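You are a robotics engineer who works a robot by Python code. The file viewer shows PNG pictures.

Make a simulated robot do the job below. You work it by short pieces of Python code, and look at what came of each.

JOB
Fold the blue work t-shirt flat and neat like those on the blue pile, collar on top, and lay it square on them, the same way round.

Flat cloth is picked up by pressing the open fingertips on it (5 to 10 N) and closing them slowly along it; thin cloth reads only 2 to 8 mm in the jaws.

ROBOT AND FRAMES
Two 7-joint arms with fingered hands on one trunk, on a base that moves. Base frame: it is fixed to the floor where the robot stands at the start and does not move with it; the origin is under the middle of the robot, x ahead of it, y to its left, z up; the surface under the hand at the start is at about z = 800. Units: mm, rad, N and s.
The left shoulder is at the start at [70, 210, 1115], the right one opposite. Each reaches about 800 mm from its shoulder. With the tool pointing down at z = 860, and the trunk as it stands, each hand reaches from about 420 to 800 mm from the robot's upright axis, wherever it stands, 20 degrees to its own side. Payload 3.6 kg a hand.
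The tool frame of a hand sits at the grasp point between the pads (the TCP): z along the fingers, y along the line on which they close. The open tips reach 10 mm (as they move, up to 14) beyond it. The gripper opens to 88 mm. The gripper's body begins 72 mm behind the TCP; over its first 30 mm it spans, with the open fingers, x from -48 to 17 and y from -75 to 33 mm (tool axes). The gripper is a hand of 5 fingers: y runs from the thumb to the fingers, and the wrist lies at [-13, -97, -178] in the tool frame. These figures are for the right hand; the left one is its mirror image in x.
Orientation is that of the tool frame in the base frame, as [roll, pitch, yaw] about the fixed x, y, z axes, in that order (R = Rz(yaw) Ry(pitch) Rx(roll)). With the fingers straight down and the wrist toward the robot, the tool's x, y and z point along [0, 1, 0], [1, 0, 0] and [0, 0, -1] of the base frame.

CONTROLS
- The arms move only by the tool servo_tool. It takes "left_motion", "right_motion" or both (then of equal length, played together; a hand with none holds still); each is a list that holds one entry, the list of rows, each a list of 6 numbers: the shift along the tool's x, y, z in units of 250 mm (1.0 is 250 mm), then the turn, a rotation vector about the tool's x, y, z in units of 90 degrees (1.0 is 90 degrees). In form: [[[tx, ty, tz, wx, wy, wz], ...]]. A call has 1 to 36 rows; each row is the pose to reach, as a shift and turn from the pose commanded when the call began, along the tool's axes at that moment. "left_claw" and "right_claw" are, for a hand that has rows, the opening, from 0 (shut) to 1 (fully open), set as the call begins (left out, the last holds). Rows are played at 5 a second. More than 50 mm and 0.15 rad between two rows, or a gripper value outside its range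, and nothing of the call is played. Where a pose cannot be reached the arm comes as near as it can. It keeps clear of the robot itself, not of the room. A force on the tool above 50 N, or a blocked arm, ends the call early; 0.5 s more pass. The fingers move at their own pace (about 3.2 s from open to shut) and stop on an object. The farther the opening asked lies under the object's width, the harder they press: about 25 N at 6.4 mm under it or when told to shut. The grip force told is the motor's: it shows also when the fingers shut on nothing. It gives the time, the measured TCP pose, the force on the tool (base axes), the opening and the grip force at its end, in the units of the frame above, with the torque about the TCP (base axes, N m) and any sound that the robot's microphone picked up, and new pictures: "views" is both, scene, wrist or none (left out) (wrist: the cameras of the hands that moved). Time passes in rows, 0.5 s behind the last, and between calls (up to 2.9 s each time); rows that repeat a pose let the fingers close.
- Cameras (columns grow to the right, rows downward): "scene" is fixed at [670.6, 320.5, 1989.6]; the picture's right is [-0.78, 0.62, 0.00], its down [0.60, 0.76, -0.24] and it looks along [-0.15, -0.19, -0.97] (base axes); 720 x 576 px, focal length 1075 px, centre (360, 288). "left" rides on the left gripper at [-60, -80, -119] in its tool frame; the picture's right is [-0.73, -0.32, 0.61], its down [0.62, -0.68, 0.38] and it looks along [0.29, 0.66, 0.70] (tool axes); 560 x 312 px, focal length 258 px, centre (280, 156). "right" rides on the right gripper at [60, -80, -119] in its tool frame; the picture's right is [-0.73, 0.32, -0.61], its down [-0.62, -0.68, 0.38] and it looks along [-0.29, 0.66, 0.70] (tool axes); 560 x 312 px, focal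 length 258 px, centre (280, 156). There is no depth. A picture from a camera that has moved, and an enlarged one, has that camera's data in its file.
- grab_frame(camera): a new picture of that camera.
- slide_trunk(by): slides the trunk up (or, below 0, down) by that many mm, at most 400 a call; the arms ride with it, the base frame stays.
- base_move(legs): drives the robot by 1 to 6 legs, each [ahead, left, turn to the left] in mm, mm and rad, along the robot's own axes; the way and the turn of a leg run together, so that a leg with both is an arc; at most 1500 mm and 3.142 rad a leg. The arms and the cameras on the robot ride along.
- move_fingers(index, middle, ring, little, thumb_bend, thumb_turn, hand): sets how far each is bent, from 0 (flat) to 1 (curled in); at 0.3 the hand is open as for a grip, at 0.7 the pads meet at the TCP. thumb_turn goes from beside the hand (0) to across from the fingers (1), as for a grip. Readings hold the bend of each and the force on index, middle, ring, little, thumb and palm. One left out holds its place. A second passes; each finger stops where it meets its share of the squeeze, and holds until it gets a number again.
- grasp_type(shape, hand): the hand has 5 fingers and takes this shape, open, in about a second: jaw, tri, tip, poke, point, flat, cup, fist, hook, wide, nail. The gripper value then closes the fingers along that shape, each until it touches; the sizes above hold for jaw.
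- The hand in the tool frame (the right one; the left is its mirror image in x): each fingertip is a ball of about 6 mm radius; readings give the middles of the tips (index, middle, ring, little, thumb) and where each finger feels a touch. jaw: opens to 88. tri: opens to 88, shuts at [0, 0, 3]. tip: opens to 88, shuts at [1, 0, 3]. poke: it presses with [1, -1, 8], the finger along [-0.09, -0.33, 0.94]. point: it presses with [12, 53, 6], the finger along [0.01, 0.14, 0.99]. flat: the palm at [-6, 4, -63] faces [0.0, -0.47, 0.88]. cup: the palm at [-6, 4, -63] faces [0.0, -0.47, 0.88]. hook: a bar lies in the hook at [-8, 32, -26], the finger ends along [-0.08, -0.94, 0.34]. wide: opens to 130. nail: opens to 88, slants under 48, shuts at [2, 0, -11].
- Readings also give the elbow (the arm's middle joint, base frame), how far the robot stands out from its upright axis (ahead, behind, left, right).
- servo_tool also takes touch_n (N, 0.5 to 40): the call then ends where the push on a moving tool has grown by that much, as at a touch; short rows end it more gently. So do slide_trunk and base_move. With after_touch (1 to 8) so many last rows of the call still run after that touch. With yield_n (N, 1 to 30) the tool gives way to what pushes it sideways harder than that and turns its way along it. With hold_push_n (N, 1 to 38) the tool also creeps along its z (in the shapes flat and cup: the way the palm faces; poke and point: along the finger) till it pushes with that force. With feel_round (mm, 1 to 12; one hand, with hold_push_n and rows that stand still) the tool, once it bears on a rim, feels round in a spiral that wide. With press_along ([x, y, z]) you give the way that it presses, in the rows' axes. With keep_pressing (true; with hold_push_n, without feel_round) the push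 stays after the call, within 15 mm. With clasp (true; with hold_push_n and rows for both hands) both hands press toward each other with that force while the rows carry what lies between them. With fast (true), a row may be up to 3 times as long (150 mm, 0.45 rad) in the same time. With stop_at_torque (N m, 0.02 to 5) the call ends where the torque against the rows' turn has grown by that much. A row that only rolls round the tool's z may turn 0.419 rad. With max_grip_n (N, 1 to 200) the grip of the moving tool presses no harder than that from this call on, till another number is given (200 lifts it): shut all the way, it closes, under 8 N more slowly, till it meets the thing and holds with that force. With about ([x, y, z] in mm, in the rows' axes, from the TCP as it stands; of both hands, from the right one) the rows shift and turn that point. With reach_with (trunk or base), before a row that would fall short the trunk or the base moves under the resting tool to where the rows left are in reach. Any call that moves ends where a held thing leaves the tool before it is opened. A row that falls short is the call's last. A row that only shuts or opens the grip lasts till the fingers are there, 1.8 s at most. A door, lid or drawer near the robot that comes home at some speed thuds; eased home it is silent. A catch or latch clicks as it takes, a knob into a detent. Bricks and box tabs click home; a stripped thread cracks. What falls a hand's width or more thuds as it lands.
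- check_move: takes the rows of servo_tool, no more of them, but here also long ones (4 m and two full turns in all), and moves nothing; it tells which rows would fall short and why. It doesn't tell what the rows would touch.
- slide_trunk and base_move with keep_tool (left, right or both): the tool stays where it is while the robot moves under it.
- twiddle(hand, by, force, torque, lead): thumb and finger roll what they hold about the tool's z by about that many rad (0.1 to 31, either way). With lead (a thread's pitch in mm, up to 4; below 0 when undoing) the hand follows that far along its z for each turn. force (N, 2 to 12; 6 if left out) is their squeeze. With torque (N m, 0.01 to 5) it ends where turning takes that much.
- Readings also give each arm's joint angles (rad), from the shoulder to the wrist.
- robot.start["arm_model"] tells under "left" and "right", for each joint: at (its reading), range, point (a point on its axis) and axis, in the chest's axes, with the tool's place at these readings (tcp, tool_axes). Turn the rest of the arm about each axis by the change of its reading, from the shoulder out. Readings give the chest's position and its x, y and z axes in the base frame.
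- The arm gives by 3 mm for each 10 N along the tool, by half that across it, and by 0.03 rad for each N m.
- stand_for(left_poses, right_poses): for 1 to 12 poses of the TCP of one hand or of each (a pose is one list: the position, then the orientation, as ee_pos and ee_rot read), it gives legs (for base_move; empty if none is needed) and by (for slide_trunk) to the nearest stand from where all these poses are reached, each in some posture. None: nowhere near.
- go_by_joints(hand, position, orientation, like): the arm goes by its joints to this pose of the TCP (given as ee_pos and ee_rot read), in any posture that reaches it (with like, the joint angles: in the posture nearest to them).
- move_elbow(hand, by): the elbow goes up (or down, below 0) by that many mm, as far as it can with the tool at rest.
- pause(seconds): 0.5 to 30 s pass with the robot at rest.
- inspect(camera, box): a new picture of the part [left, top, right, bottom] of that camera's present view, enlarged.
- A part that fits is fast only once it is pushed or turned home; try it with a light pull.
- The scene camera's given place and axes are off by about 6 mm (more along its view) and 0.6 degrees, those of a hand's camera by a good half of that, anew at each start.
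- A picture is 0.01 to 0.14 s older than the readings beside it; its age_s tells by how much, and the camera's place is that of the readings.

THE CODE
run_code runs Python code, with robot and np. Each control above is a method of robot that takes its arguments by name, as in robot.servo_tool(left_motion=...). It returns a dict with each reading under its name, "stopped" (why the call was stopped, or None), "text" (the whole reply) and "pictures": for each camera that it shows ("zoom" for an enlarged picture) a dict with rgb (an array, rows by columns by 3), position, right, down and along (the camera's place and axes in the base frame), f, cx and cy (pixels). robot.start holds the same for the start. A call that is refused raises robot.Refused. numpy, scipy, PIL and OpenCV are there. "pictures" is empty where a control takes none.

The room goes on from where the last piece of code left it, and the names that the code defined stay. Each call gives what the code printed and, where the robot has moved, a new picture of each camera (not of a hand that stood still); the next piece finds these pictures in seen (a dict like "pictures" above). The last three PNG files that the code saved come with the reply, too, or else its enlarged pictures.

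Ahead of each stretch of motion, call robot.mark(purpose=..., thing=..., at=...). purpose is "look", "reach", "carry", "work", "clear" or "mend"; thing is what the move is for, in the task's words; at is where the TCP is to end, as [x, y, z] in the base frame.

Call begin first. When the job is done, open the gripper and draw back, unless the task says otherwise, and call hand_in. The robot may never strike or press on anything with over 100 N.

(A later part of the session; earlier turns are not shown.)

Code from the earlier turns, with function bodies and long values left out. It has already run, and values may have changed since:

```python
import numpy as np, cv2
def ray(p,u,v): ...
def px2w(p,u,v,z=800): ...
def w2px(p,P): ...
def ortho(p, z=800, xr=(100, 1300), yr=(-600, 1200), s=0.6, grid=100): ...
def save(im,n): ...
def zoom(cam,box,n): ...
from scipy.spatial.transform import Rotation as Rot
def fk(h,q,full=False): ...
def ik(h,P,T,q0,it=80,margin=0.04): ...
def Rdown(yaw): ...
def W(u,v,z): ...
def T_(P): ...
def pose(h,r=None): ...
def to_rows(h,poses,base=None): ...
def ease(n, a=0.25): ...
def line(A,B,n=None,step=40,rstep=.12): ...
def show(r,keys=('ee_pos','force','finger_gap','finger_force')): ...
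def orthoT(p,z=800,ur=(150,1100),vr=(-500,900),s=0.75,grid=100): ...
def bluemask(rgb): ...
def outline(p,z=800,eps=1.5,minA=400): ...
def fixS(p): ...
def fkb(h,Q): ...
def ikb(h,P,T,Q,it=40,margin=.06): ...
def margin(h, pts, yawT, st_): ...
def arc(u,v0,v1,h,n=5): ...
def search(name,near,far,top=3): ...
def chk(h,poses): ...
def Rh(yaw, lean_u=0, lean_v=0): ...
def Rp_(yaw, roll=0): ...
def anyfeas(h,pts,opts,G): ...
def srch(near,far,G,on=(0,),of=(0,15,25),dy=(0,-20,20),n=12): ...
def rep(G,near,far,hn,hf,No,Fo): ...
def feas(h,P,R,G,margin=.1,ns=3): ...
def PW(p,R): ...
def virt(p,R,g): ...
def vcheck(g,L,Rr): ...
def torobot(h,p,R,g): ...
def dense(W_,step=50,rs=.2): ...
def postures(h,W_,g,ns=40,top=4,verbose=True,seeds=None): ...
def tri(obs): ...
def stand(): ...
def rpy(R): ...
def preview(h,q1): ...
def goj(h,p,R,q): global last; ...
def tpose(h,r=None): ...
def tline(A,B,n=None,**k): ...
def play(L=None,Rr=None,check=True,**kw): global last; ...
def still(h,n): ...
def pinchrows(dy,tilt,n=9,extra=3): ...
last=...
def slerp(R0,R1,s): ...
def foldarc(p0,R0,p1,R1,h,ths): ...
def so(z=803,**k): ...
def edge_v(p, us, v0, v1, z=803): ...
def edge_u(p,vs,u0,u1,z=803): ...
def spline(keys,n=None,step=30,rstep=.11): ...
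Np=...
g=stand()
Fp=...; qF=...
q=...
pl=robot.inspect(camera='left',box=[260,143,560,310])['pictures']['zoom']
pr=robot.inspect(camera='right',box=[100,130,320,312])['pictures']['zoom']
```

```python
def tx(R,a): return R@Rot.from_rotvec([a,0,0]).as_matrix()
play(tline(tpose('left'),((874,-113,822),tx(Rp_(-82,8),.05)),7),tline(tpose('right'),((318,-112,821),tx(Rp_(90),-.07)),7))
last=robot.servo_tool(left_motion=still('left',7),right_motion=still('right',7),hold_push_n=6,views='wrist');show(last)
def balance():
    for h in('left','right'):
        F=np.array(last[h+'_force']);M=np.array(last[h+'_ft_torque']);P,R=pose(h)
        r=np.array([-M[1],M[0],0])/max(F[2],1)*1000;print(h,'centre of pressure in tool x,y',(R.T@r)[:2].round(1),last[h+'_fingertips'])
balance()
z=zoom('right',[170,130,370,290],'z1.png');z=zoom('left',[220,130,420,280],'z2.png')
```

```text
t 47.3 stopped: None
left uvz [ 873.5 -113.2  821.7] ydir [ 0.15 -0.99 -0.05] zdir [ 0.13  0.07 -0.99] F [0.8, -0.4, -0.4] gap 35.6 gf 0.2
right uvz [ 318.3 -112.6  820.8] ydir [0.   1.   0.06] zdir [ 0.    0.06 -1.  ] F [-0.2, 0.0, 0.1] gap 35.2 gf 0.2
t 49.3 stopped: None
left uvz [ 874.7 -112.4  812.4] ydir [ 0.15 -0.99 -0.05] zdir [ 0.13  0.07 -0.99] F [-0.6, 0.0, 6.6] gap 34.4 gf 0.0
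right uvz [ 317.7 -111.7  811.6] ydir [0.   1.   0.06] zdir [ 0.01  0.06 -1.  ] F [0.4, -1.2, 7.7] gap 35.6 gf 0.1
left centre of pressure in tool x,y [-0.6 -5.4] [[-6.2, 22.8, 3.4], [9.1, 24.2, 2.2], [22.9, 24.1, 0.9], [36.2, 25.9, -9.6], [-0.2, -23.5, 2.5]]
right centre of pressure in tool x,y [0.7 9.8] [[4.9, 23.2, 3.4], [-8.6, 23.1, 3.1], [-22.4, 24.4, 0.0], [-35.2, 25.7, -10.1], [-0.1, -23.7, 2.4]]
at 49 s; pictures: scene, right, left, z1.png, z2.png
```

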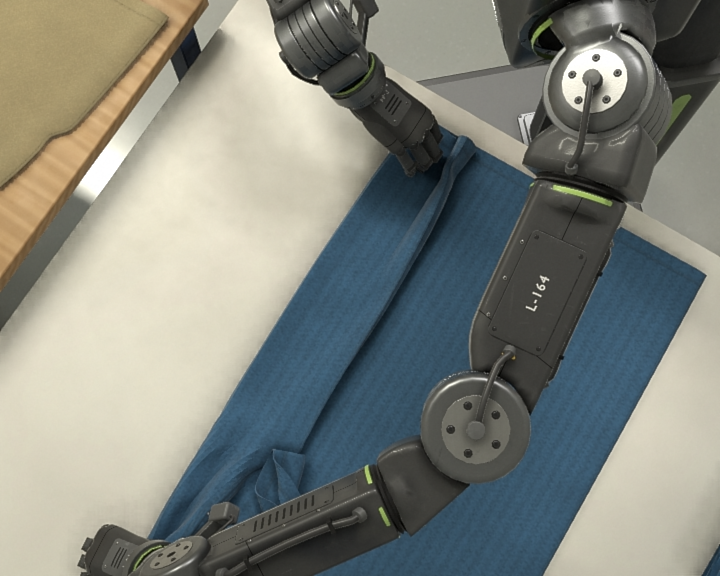

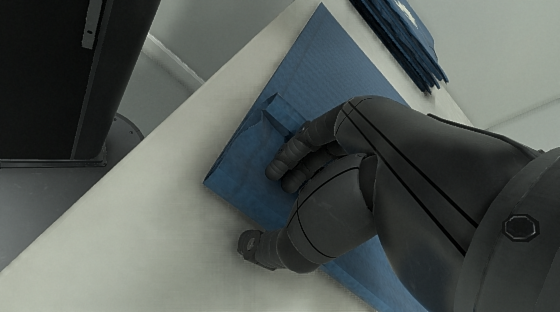

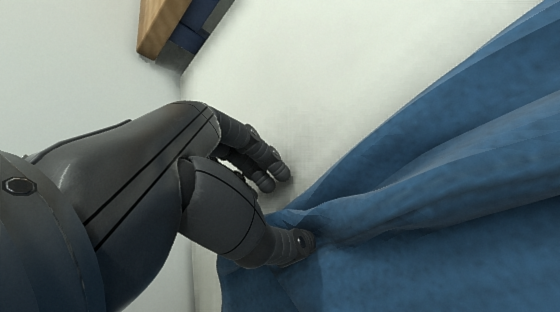

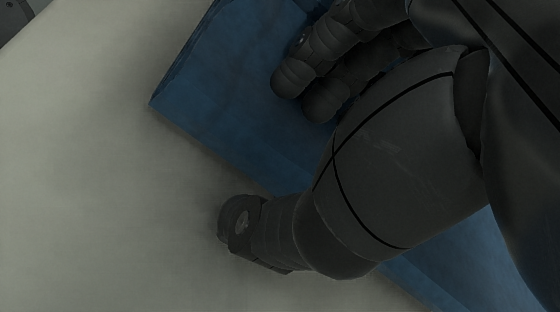

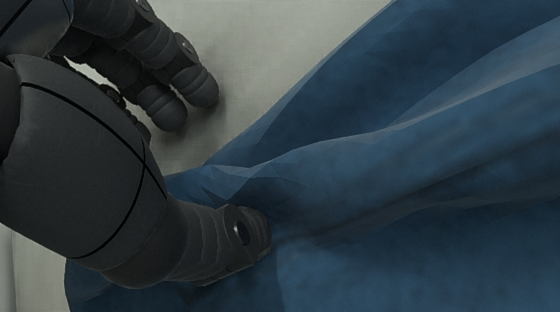

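```python
robot.mark(purpose="work",thing="blue work t-shirt, turn the folded panel over onto the left flap",at=list(map(float,W(875,236,825))))
last=robot.servo_tool(left_motion=pinchrows(-9,0,6,3),right_motion=pinchrows(10,0,6,3),left_claw=0,right_claw=0,hold_push_n=6,views='wrist');show(last)
balance()
z=zoom('right',[170,130,370,290],'z1.png');z=zoom('left',[220,130,420,280],'z2.png')
```

```text
t 51.8 stopped: None
left uvz [ 873.7 -104.2  813.2] ydir [ 0.15 -0.99 -0.05] zdir [ 0.13  0.07 -0.99] F [0.3, -0.4, 5.5] gap 0.0 gf 25.0
right uvz [ 318.5 -101.9  813.7] ydir [0.   1.   0.07] zdir [ 0.01  0.07 -1.  ] F [1.1, 0.9, 5.4] gap 0.0 gf 25.0
left centre of pressure in tool x,y [-13.5 -13.3] [[-4.0, 1.6, 2.9], [9.8, 1.6, 3.3], [24.6, -0.6, 0.6], [34.8, 0.0, -9.6], [1.0, -13.1, 2.0]]
right centre of pressure in tool x,y [ 0.9 14. ] [[5.9, 5.1, 4.4], [-10.3, 5.2, 3.2], [-23.1, 0.0, 0.6], [-36.0, 0.0, -9.2], [1.3, -8.1, 3.1]]
at 52 s; pictures: scene, right, left, z1.png, z2.png
```

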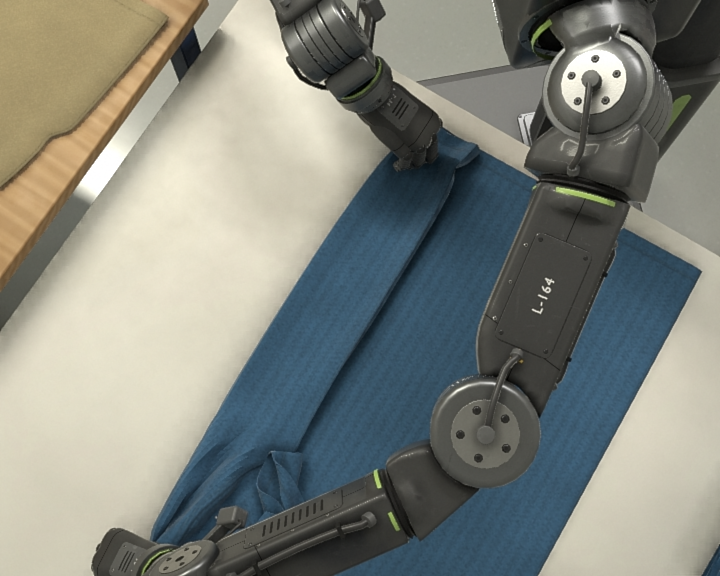

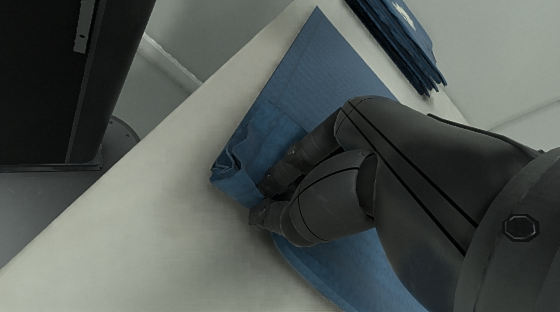

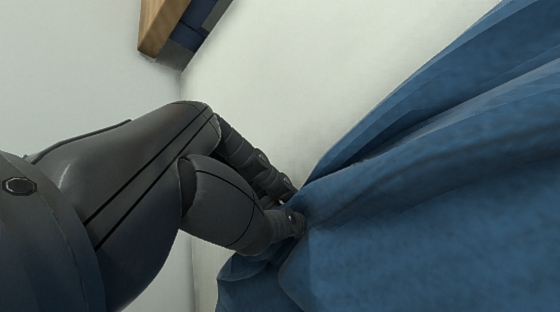

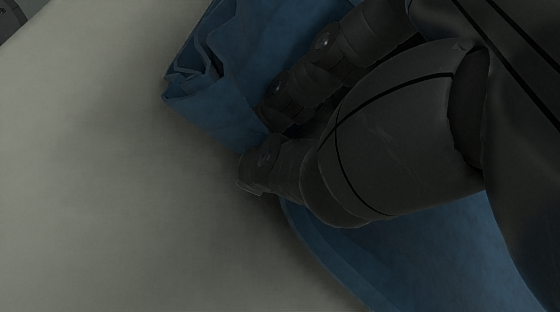

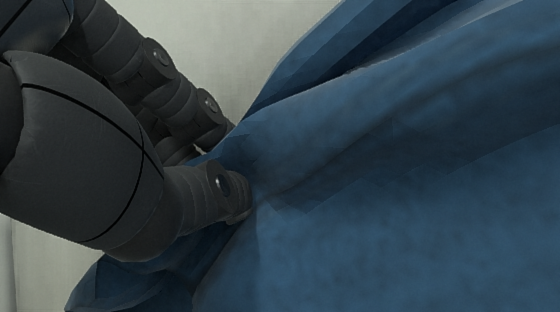

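```python
pL,RL=tpose('left');pR,RR=tpose('right')
KL=spline([(pL,RL),((875,-125,860),Rp_(-82,9)),((876,-165,950),Rp_(-82,12)),((876,-185,1042),Rp_(-82,14))],14)
KR=spline([(pR,RR),((318,-123,860),Rp_(90)),((317,-165,950),Rp_(90)),((317,-185,1042),Rp_(90))],14)
play(KL,KR,views='both');print(last['left_joint angles'],last['right_joint angles'])
Sx=so();print(edge_v(Sx,range(290,761,40),300,-100))
```

```text
t 55.2 stopped: None
left uvz [ 876.4 -183.7 1038.6] ydir [ 0.14 -0.99 -0.  ] zdir [ 0.24  0.04 -0.97] F [-0.2, -0.1, -1.1] gap 0.0 gf 25.2
right uvz [ 317.9 -184.9 1039.9] ydir [ 0.  1. -0.] zdir [-0. -0. -1.] F [1.1, -0.1, -1.2] gap 0.0 gf 24.7
[1.593, 0.956, -1.187, 0.932, 1.56, -1.246, -0.742] [1.74, 0.37, -1.381, 2.056, 2.244, -1.218, -0.724]
[(290, 14.5), (330, 14.5), (370, 14.5), (410, 15.0), (450, 16.5), (490, 30.0), (530, 14.5), (570, 3.0), (610, 1.0), (650, -24.5), (690, 108.5), (730, 136.0)]
at 55 s; pictures: scene, right, left, o_scene.png
```

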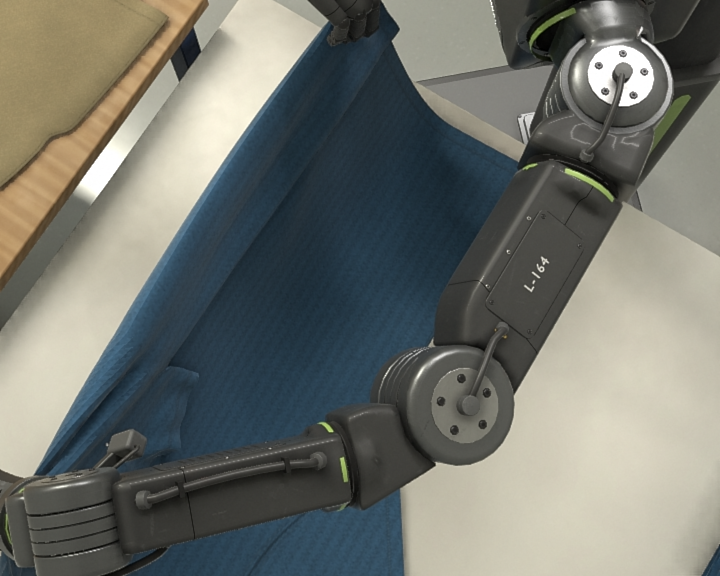

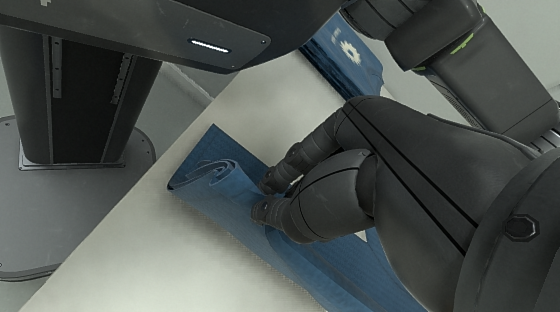

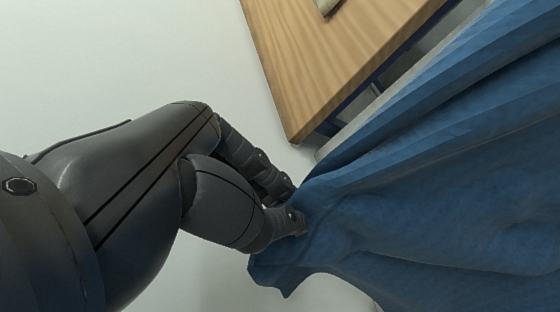

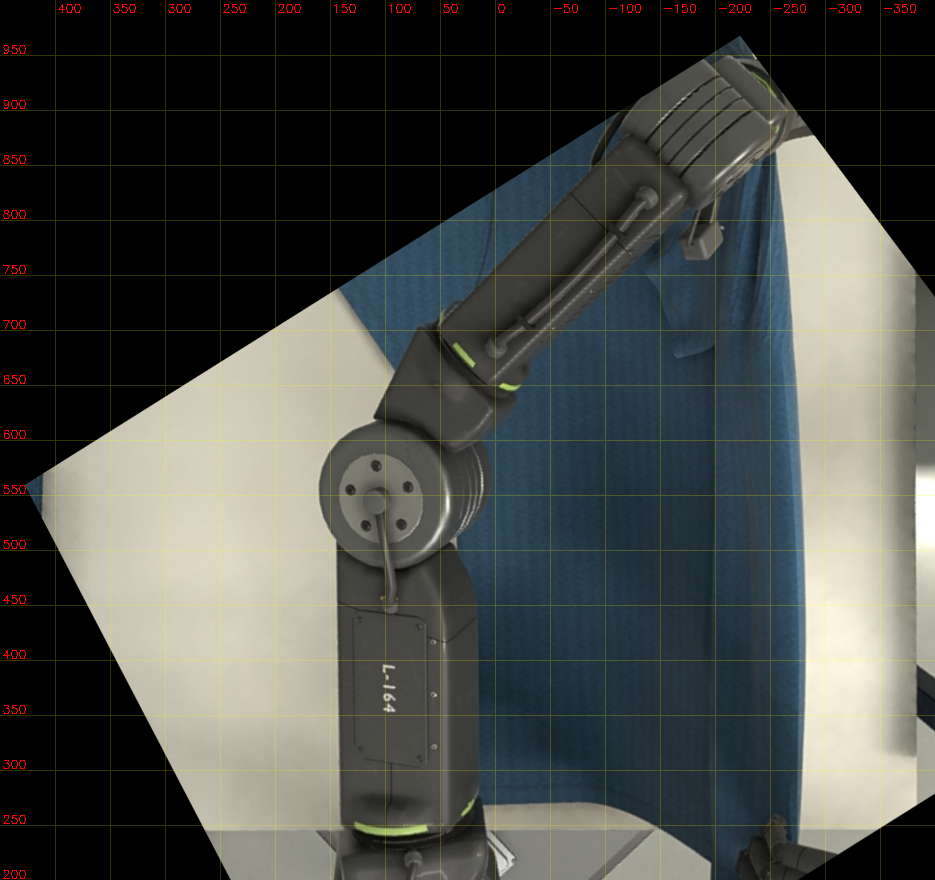

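```python
pr=robot.inspect(camera='right',box=[150,110,300,194])['pictures']['zoom'];save(pr['rgb'],'z1.png')
print(edge_v(pr,range(280,401,20),120,-50,802))
print(edge_v(Sx,[505,510,515,660,680,700,720,735],200,-50,802))
for ve,ln in [(-45,-20),(-35,-10),(-25,-5),(-15,0)]:
    lv=lambda R,a: Rot.from_rotvec([np.radians(a),0,0]).as_matrix()@R
    vcheck(stand(),[((876,-120,980),Rp_(-82,12)),((876,-65,890),lv(Rp_(-82,12),-10)),((876,ve,826),lv(Rp_(-82,12),-20))],[((317,-120,980),Rp_(90)),((317,-65,890),Rh(90,0,ln/2)),((317,ve,826),Rh(90,0,ln))])
```

```text
[(280, 27.5), (300, 28.0), (320, 28.5), (340, 29.0), (360, 29.5), (380, 30.5), (400, -22.0)]
[(505, 33.0), (510, 33.5), (515, 30.0), (660, -31.5), (680, 101.5), (700, 115.0), (720, 129.0), (735, 139.5)]
(np.float64(101.91030377368023), np.float64(-21.6201291567885), np.float64(-47.555496995858334), 1114.1) 
    every row is in reach
(np.float64(101.91030377368023), np.float64(-21.6201291567885), np.float64(-47.555496995858334), 1114.1) 
    every row is in reach
(np.float64(101.91030377368023), np.float64(-21.6201291567885), np.float64(-47.555496995858334), 1114.1) 
    every row is in reach
(np.float64(101.91030377368023), np.float64(-21.6201291567885), np.float64(-47.555496995858334), 1114.1) 
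    every row is in reach
at 56 s; pictures: scene, z1.png
```

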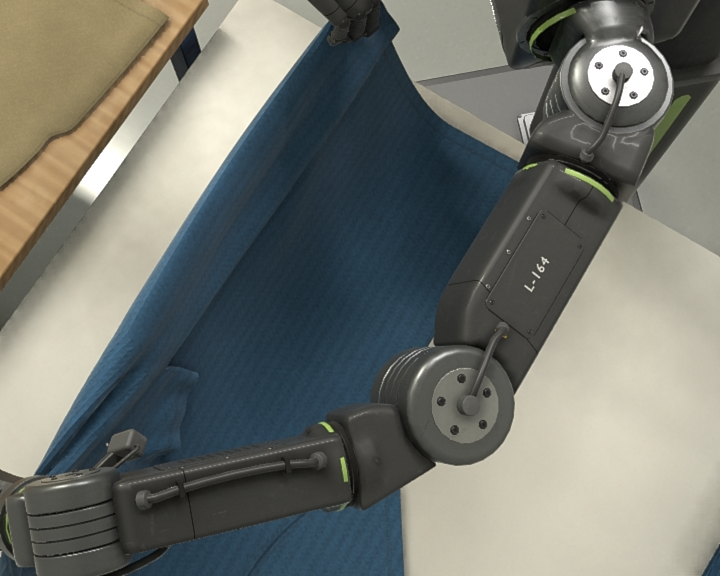

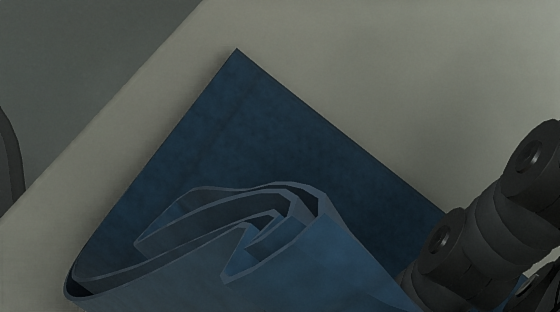

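```python
def leg(du,dv,dturn=0):
    a=np.radians(stand()[2]);return [float(du*np.cos(a)+dv*np.sin(a)),float(-du*np.sin(a)+dv*np.cos(a)),float(dturn)]
last=robot.base_move(legs=[leg(0,220)]);show(last);print(stand())
Sx=so();print(edge_v(Sx,range(290,881,60),-250,100))
```

```text
t 58.0 stopped: None
left uvz [ 878.5   38.  1038.8] ydir [ 0.14 -0.99  0.  ] zdir [ 0.24  0.03 -0.97] F [-0.4, 0.4, -1.3] gap 0.0 gf 24.5
right uvz [ 319.9   36.8 1039.9] ydir [-0.  1. -0.] zdir [-0. -0. -1.] F [1.5, -0.3, -1.2] gap 0.0 gf 25.4
(np.float64(103.9921752508376), np.float64(199.8944658728677), np.float64(-47.61279277537141), 1114.1)
[(290, -53.0), (350, -51.0), (410, -49.0), (470, -47.0), (530, -45.0), (590, -43.5), (650, -42.0), (710, -42.5), (770, -43.0), (830, -42.0)]
at 58 s; pictures: scene, right, left, o_scene.png
```

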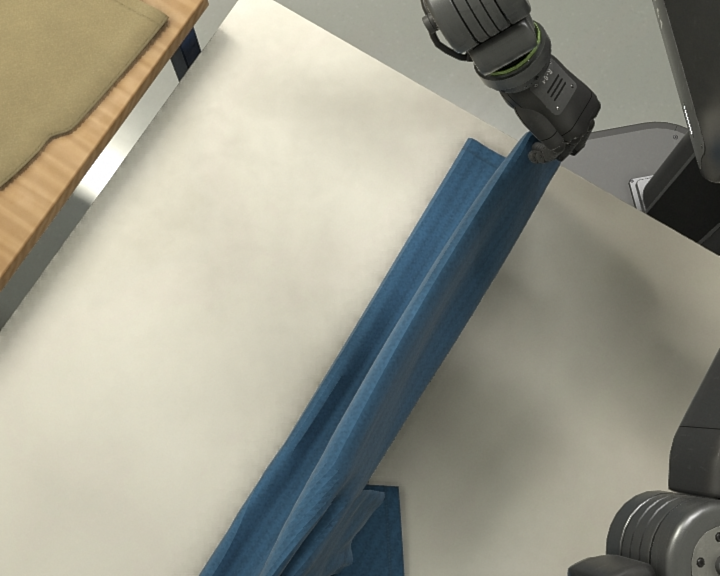

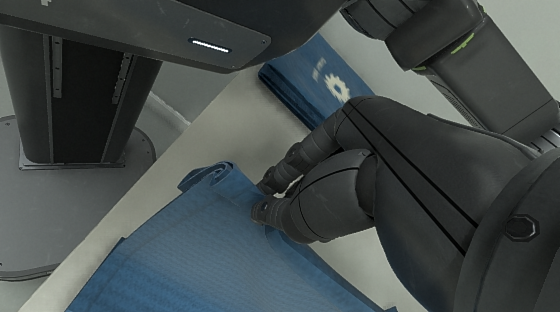

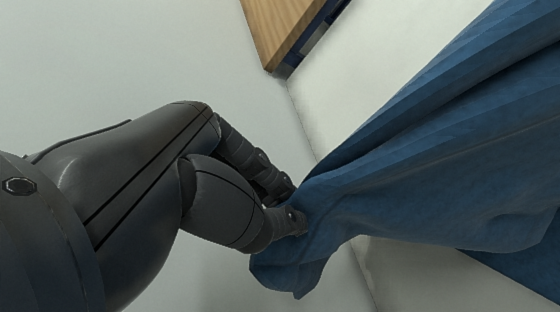

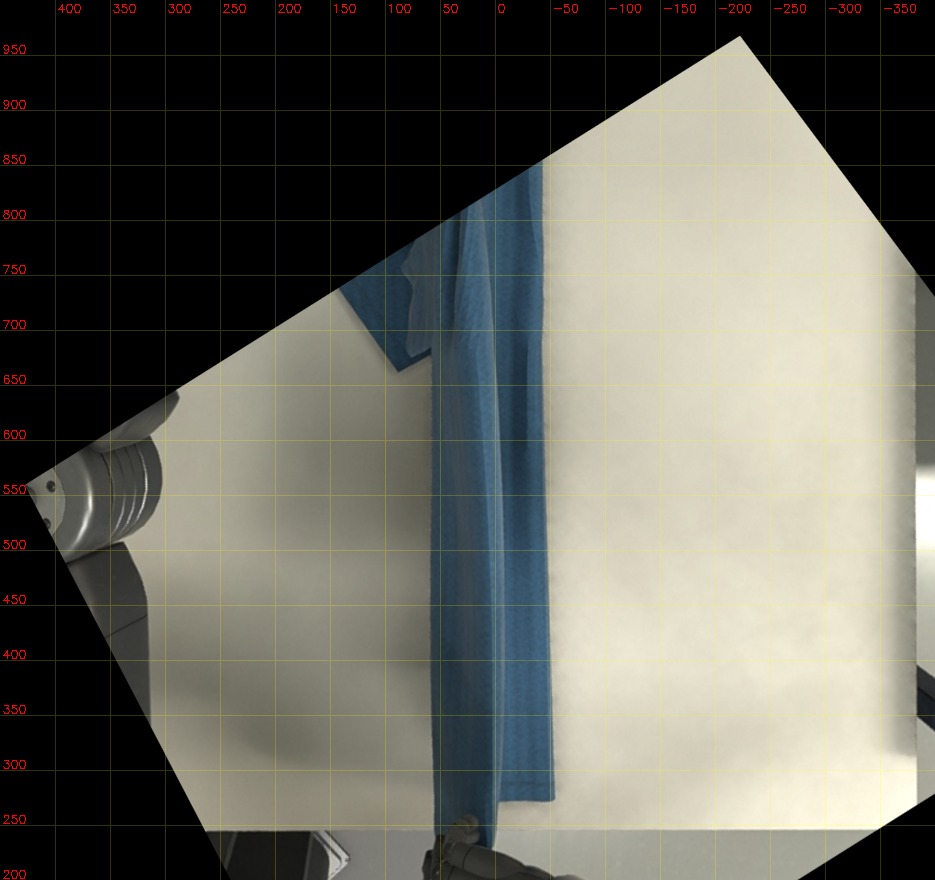

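```python
lv=lambda R,a: Rot.from_rotvec([np.radians(a),0,0]).as_matrix()@R
pL,RL=tpose('left');pR,RR=tpose('right')
uL,uR=878.5,319.9
kL=[(pL,RL),((uL,0,1080),Rp_(-76,20)),((uL,-32,1096),Rp_(-72,25)),((uL,-45,1060),Rp_(-72,25)),((uL,-35,1030),Rp_(-74,22)),((uL,0,1024),Rp_(-78,17))]
kR=[(pR,RR),((uR,-2,1080),Rp_(90)),((uR,-38,1096),Rp_(90)),((uR,-52,1060),Rp_(90)),((uR,-45,1030),Rp_(90)),((uR,-12,1024),Rp_(90))]
KL=spline(kL,16);KR=spline(kR,16)
print(robot.check_move(left_motion=[to_rows('left',[PW(*p) for p in KL])],right_motion=[to_rows('right',[PW(*p) for p in KR])])['text'])
print(np.round([np.r_[a[0][1:],b[0][1:]] for a,b in zip(KL,KR)]))
```

```text
every row is in reach
left fingertips at the last pose, as now bent (base frame): [[827.0, 286.0, 1019.0], [837.0, 294.0, 1023.0], [848.0, 304.0, 1030.0], [855.0, 307.0, 1044.0], [823.0, 302.0, 1021.0]]
right fingertips at the last pose, as now bent (base frame): [[299.0, 98.0, 1019.0], [316.0, 101.0, 1021.0], [327.0, 101.0, 1024.0], [339.0, 106.0, 1034.0], [306.0, 88.0, 1021.0]]
[[  36. 1043.   34. 1044.]
 [  31. 1049.   30. 1050.]
 [  24. 1059.   22. 1060.]
 [  13. 1069.   11. 1070.]
 [   2. 1079.   -0. 1079.]
 [ -12. 1087.  -14. 1087.]
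 [ -26. 1095.  -30. 1094.]
 [ -35. 1094.  -40. 1095.]
 [ -42. 1079.  -47. 1083.]
 [ -45. 1061.  -52. 1065.]
 [ -43. 1045.  -51. 1048.]
 [ -36. 1031.  -47. 1033.]
 [ -27. 1027.  -39. 1027.]
 [ -15. 1025.  -28. 1025.]
 [  -5. 1024.  -18. 1024.]
 [  -0. 1024.  -12. 1024.]]
at 61 s; pictures: scene
```

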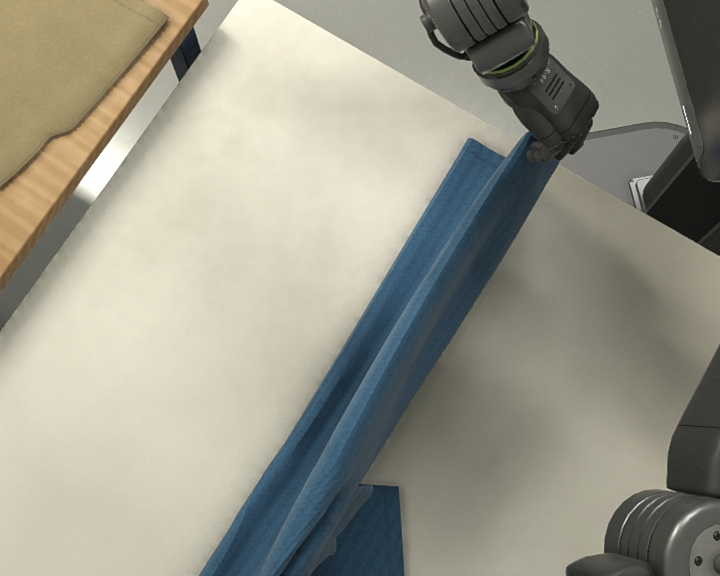

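```python
robot.mark(purpose="mend",thing="blue work t-shirt, left crease too far in",at=list(map(float,W(uL,0,1024))))
play(KL,KR,views='both')
Sx=so();print(edge_v(Sx,range(290,851,60),-250,100))
```

```text
t 64.3 stopped: None
left uvz [ 877.8   -1.7 1023.6] ydir [ 0.21 -0.98 -0.  ] zdir [ 0.29  0.06 -0.96] F [-0.4, -0.4, -1.2] gap 0.0 gf 24.9
right uvz [ 319.6  -13.5 1023.9] ydir [ 0.  1. -0.] zdir [-0. -0. -1.] F [1.4, -0.3, -0.6] gap 0.0 gf 24.5
[(290, -93.5), (350, -91.0), (410, -89.0), (470, -87.0), (530, -85.0), (590, -83.0), (650, -81.5), (710, -81.5), (770, -79.5), (830, -80.0)]
at 64 s; pictures: scene, right, left, o_scene.png
```

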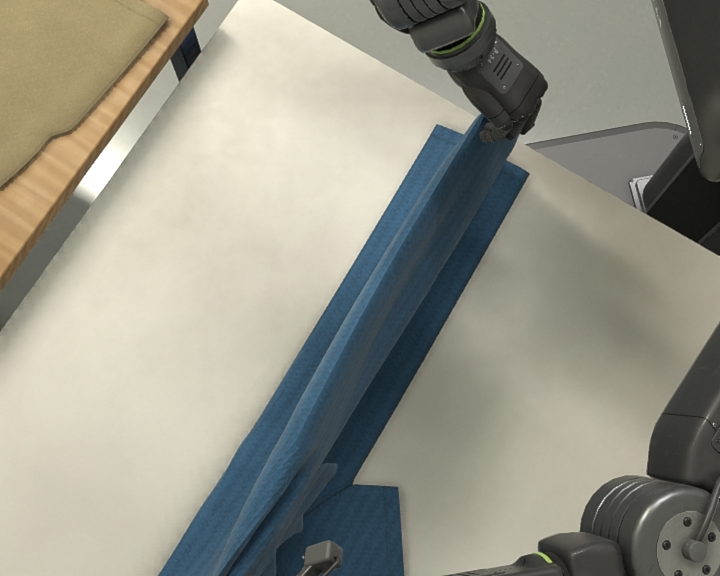

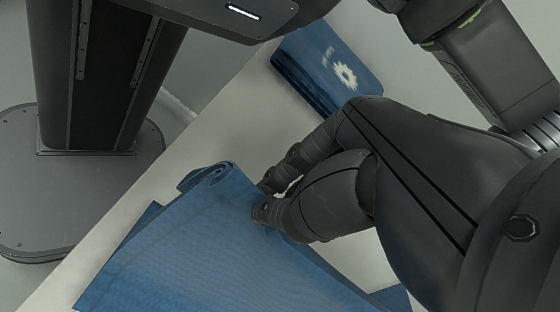

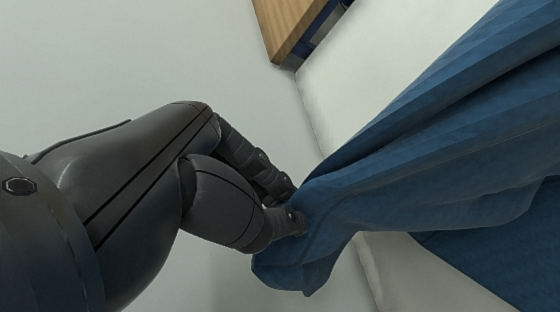

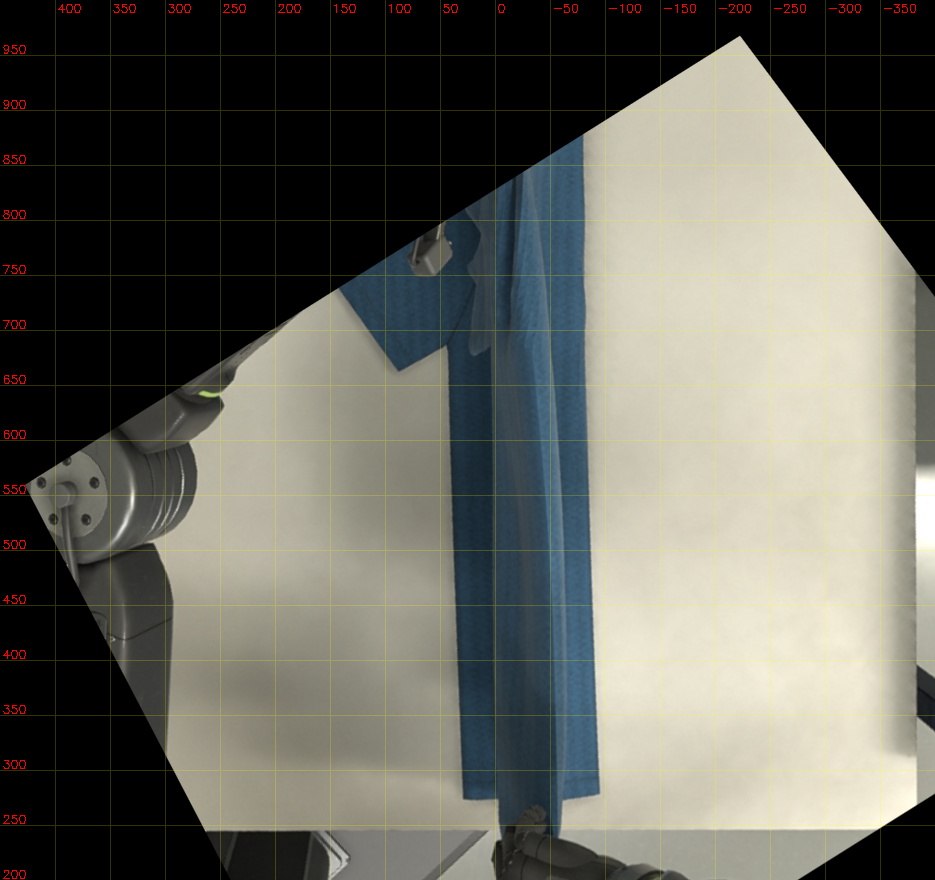

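```python
robot.mark(purpose="work",thing="blue work t-shirt, turn the folded panel over onto the left flap",at=list(map(float,W(uL,208,825))))
kL=[tpose('left'),((uL,24,1027),Rp_(-80,15)),((uL,60,992),Rp_(-82,13)),((uL,140,912),lv(Rp_(-84,12),-10))]
kR=[tpose('right'),((uR,12,1028),Rp_(90)),((uR,48,993),Rp_(90)),((uR,128,913),Rh(90,0,-6))]
play(spline(kL,14,rstep=9),spline(kR,14,rstep=9),views='both')
Sx=so();print(edge_v(Sx,range(290,851,60),-250,100))
```

```text
t 67.9 stopped: None
left uvz [879.3 140.2 912.6] ydir [ 0.1  -0.98  0.17] zdir [ 0.21 -0.15 -0.97] F [0.7, -1.1, -0.7] gap 0.0 gf 25.1
right uvz [321.  128.8 913.1] ydir [ 0.01  1.   -0.1 ] zdir [ 0.  -0.1 -1. ] F [1.0, 0.0, -0.8] gap 0.0 gf 25.0
[(290, -77.0), (350, -75.5), (410, -74.0), (470, -72.0), (530, -70.5), (590, -69.5), (650, -68.5), (710, -68.0), (770, -67.0), (830, -66.0)]
at 68 s; pictures: scene, right, left, o_scene.png
```

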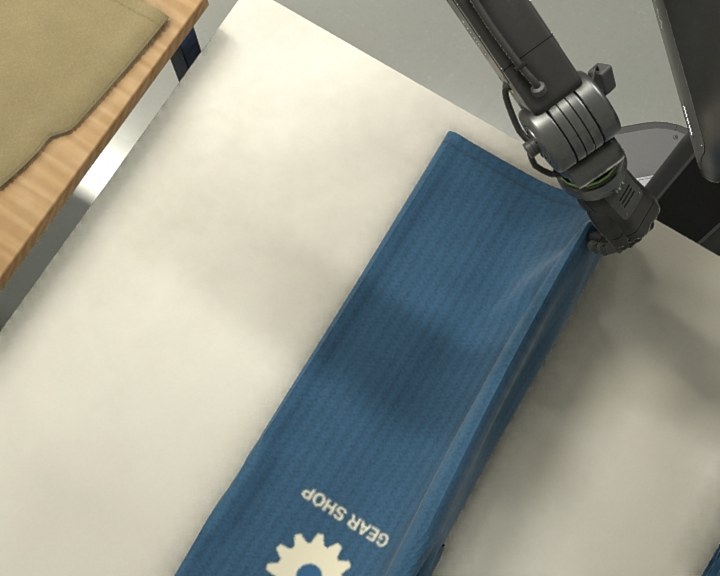

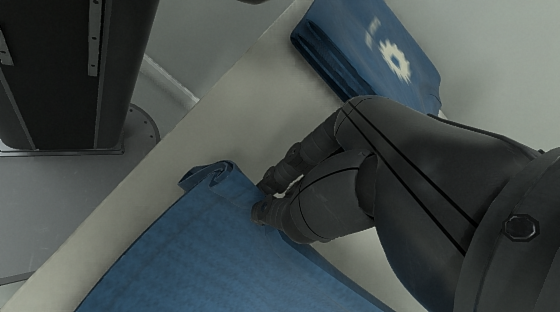

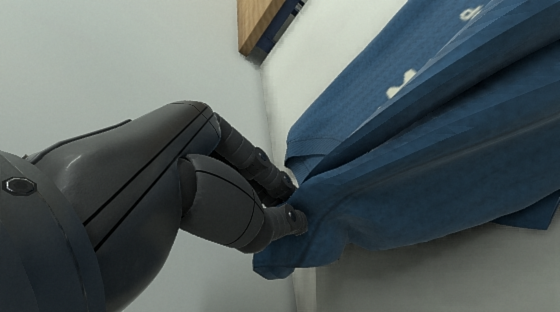

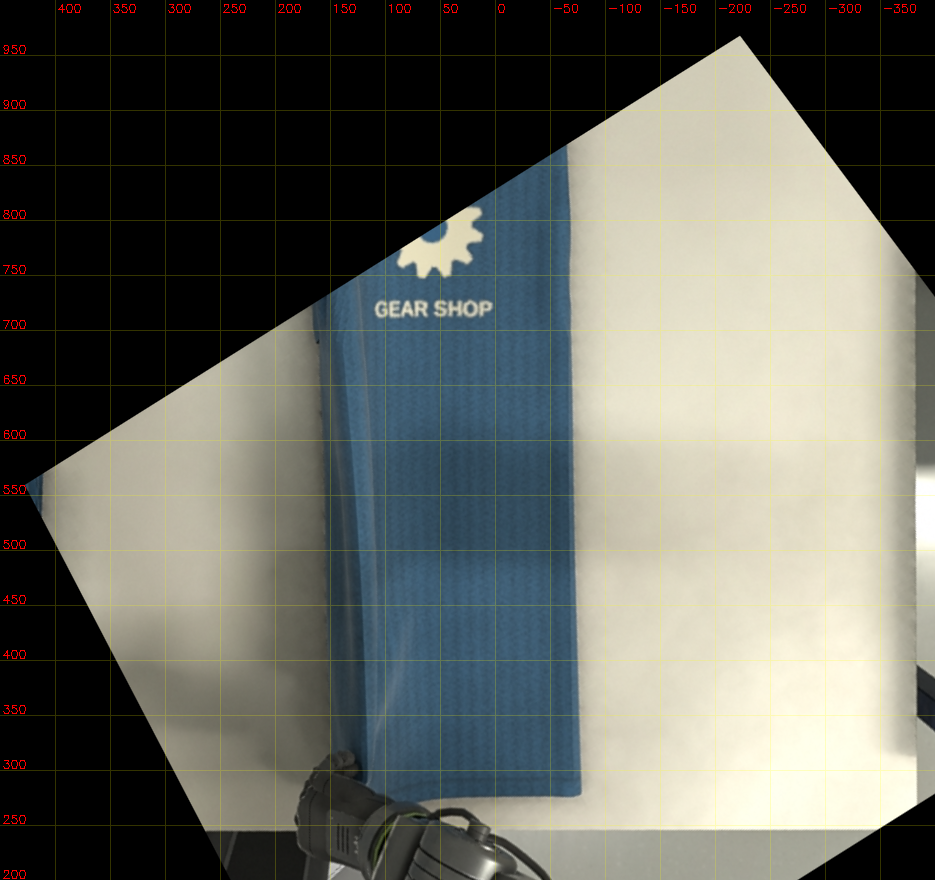

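```python
play(tline(tpose('left'),((uL,175,920),lv(Rp_(-84,12),-14)),5),tline(tpose('right'),((uR,158,920),Rh(90,0,-8)),5),views='both')
Sx=so();print(edge_v(Sx,range(290,851,60),-250,100))
def logo(p,z=806):
    r=p['rgb'].astype('f4');m=bluemask(p['rgb']).astype('u1')
    cs,_=cv2.findContours(m,cv2.RETR_EXTERNAL,cv2.CHAIN_APPROX_NONE);c=max(cs,key=cv2.contourArea);fill=np.zeros_like(m);cv2.drawContours(fill,[c],-1,1,-1)
    ys_,xs_=np.where((fill>0)&(m==0)&(r.sum(-1)>400));P=np.array([T_(px2w(p,x+.5,y+.5,z)) for x,y in zip(xs_,ys_)])
    return P
P=logo(Sx);t=P[(P[:,0]>700)&(P[:,0]<738)];print('text',t[:,1].min(),t[:,1].max(),t[:,0].mean())
```

```text
t 69.7 stopped: None
left uvz [878.5 175.2 919.3] ydir [ 0.1  -0.97  0.24] zdir [ 0.2  -0.21 -0.96] F [0.0, -0.4, -1.0] gap 0.0 gf 24.6
right uvz [319.6 158.  919.9] ydir [-0.    0.99 -0.14] zdir [ 0.   -0.14 -0.99] F [1.1, -0.5, -0.5] gap 0.0 gf 25.7
[(290, -54.0), (350, -52.0), (410, -51.0), (470, -51.0), (530, -51.5), (590, -51.5), (650, -52.0), (710, -51.5), (770, -49.5), (830, -46.5)]
text 32.827212890415254 138.27665560521396 719.0703591066105
at 70 s; pictures: scene, right, left, o_scene.png
```

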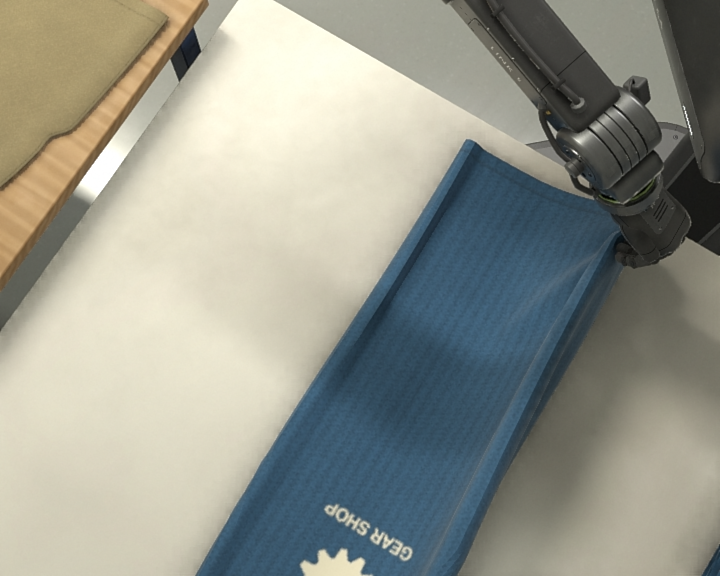

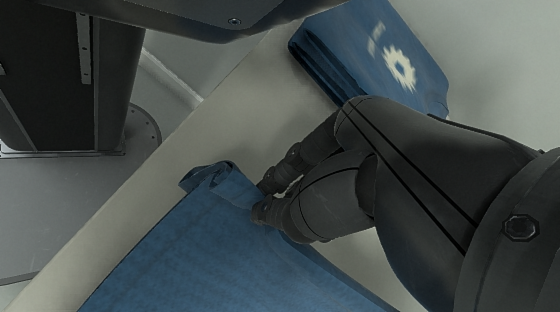

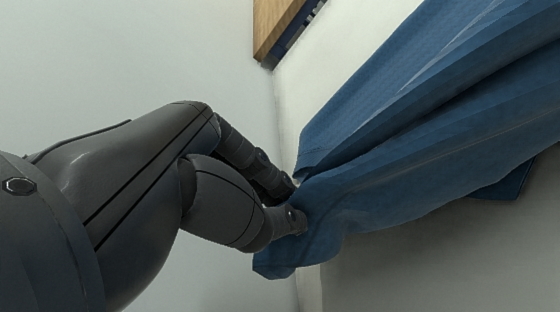

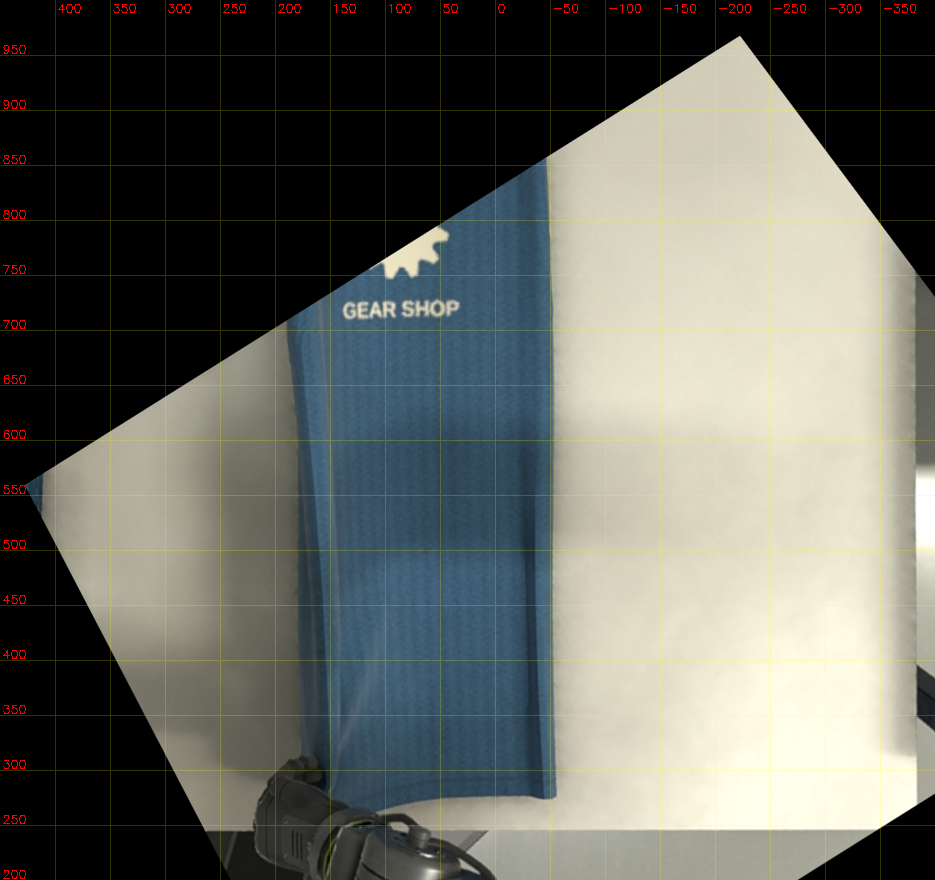

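```python
def tcheck(L,Rr):
    m={}
    if L: m['left_motion']=[to_rows('left',[PW(*p) for p in L])]
    if Rr: m['right_motion']=[to_rows('right',[PW(*p) for p in Rr])]
    t=robot.check_move(**m)['text'];return ' | '.join(l for l in t.split('\n') if 'fingertips' not in l)
for ve,ln,yw in [(208,-20,90),(208,-10,90),(208,0,90),(204,-8,80),(200,-5,90)]:
    kL=[tpose('left'),((uL,205,872),lv(Rp_(-86,12),-18)),((uL,222,838),lv(Rp_(-88,12),-22)),((uL,226,823),lv(Rp_(-88,12),-24))]
    kR=[tpose('right'),((uR,ve-21,872),Rh((90+yw)/2,0,(ln-8)/2)),((uR,ve-4,838),Rh(yw,0,ln)),((uR,ve,822),Rh(yw,0,ln))]
    KL=spline(kL,10,rstep=9);KR=spline(kR,10,rstep=9);print(ve,ln,yw,tcheck(KL,KR))
print(last['left_joint angles'],last['right_joint angles'])
```

```text
208 -20 90 right hand would fall short: row 7, 8, 9, 10 (row 7: the arm would meet the robot's body; short by 10.0 mm and 0.035 rad; the last pose is in reach with the trunk moved by 50.0 mm; with reach_with the robot looks for a place from which the rows are in reach)
208 -10 90 every row is in reach
208 0 90 every row is in reach
204 -8 80 right hand would fall short: row 8, 9, 10 (row 8: the arm would meet the robot's body; short by 14.0 mm and 0.035 rad; the last pose is in reach with the trunk moved by 50.0 mm; with reach_with the robot looks for a place from which the rows are in reach)
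200 -5 90 every row is in reach
[1.026, 1.374, -1.019, 1.101, 2.197, -0.934, -1.234] [1.843, -0.073, -1.735, 2.114, 1.885, -0.792, -0.354]
at 70 s; pictures: scene
```

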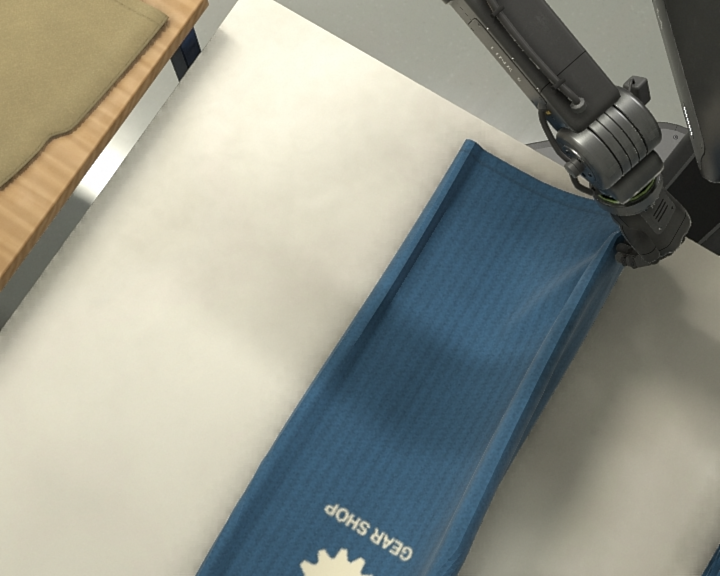

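```python
ve,ln,yw=208,-10,90
kR=[tpose('right'),((uR,ve-21,872),Rh(90,0,-9)),((uR,ve-4,838),Rh(yw,0,ln)),((uR,ve,822),Rh(yw,0,ln))]
KR=spline(kR,10,rstep=9)
play(KL,KR,views='both')
Sx=so();print(edge_v(Sx,range(290,851,60),-250,100));print(edge_v(Sx,range(350,700,50),300,100))
```

```text
t 72.9 stopped: None
left uvz [878.7 225.1 823. ] ydir [ 0.03 -0.91  0.41] zdir [ 0.2  -0.39 -0.9 ] F [0.6, -1.1, -0.4] gap 0.0 gf 25.0
right uvz [319.8 208.  822.6] ydir [-0.    0.99 -0.17] zdir [-0.   -0.17 -0.99] F [0.5, -0.3, 1.9] gap 0.0 gf 24.6
[(290, -49.0), (350, -49.5), (410, -50.0), (470, -50.0), (530, -50.5), (590, -50.0), (650, -49.0), (710, -48.0), (770, -45.0), (830, -42.5)]
[(350, 225.5), (400, 221.0), (450, 225.5), (500, 230.0), (550, 233.5), (600, 237.5), (650, 240.5)]
at 73 s; pictures: scene, right, left, o_scene.png
```

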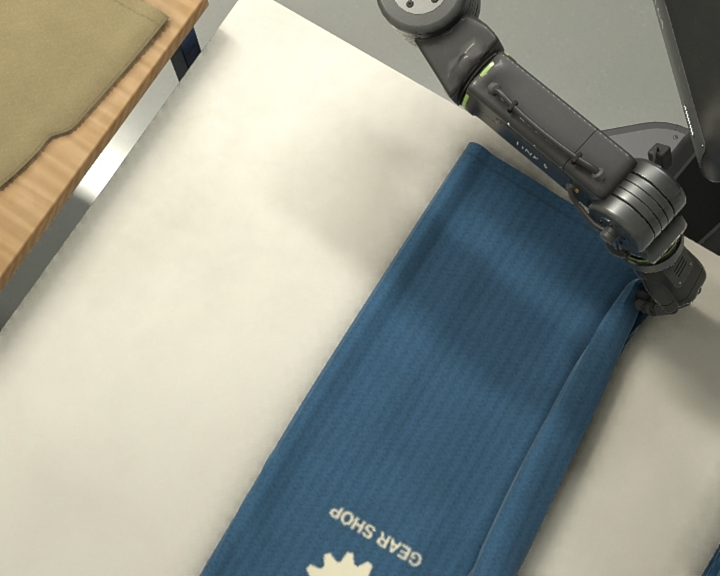

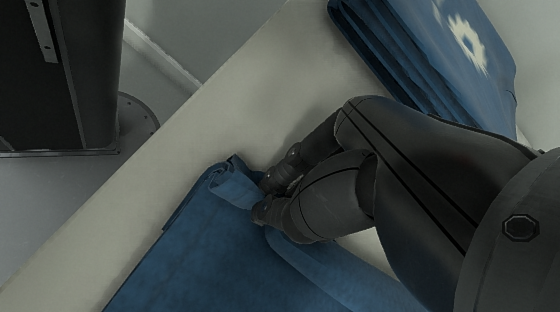

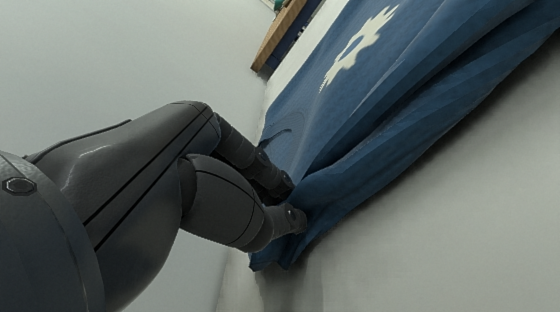

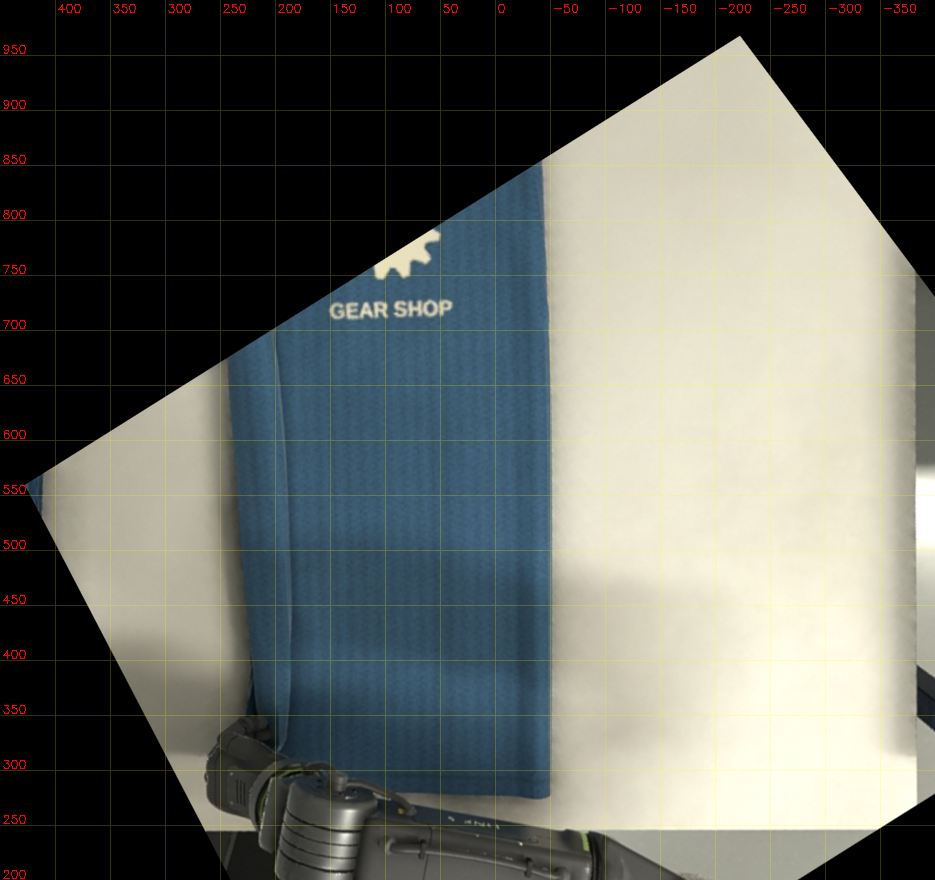

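```python
z=zoom('right',[150,135,310,245],'z1.png');z=zoom('left',[230,90,560,290],'z2.png');z=zoom('scene',[440,260,720,576],'z3.png')
```

```text
at 73 s; pictures: z1.png, z2.png, z3.png
```

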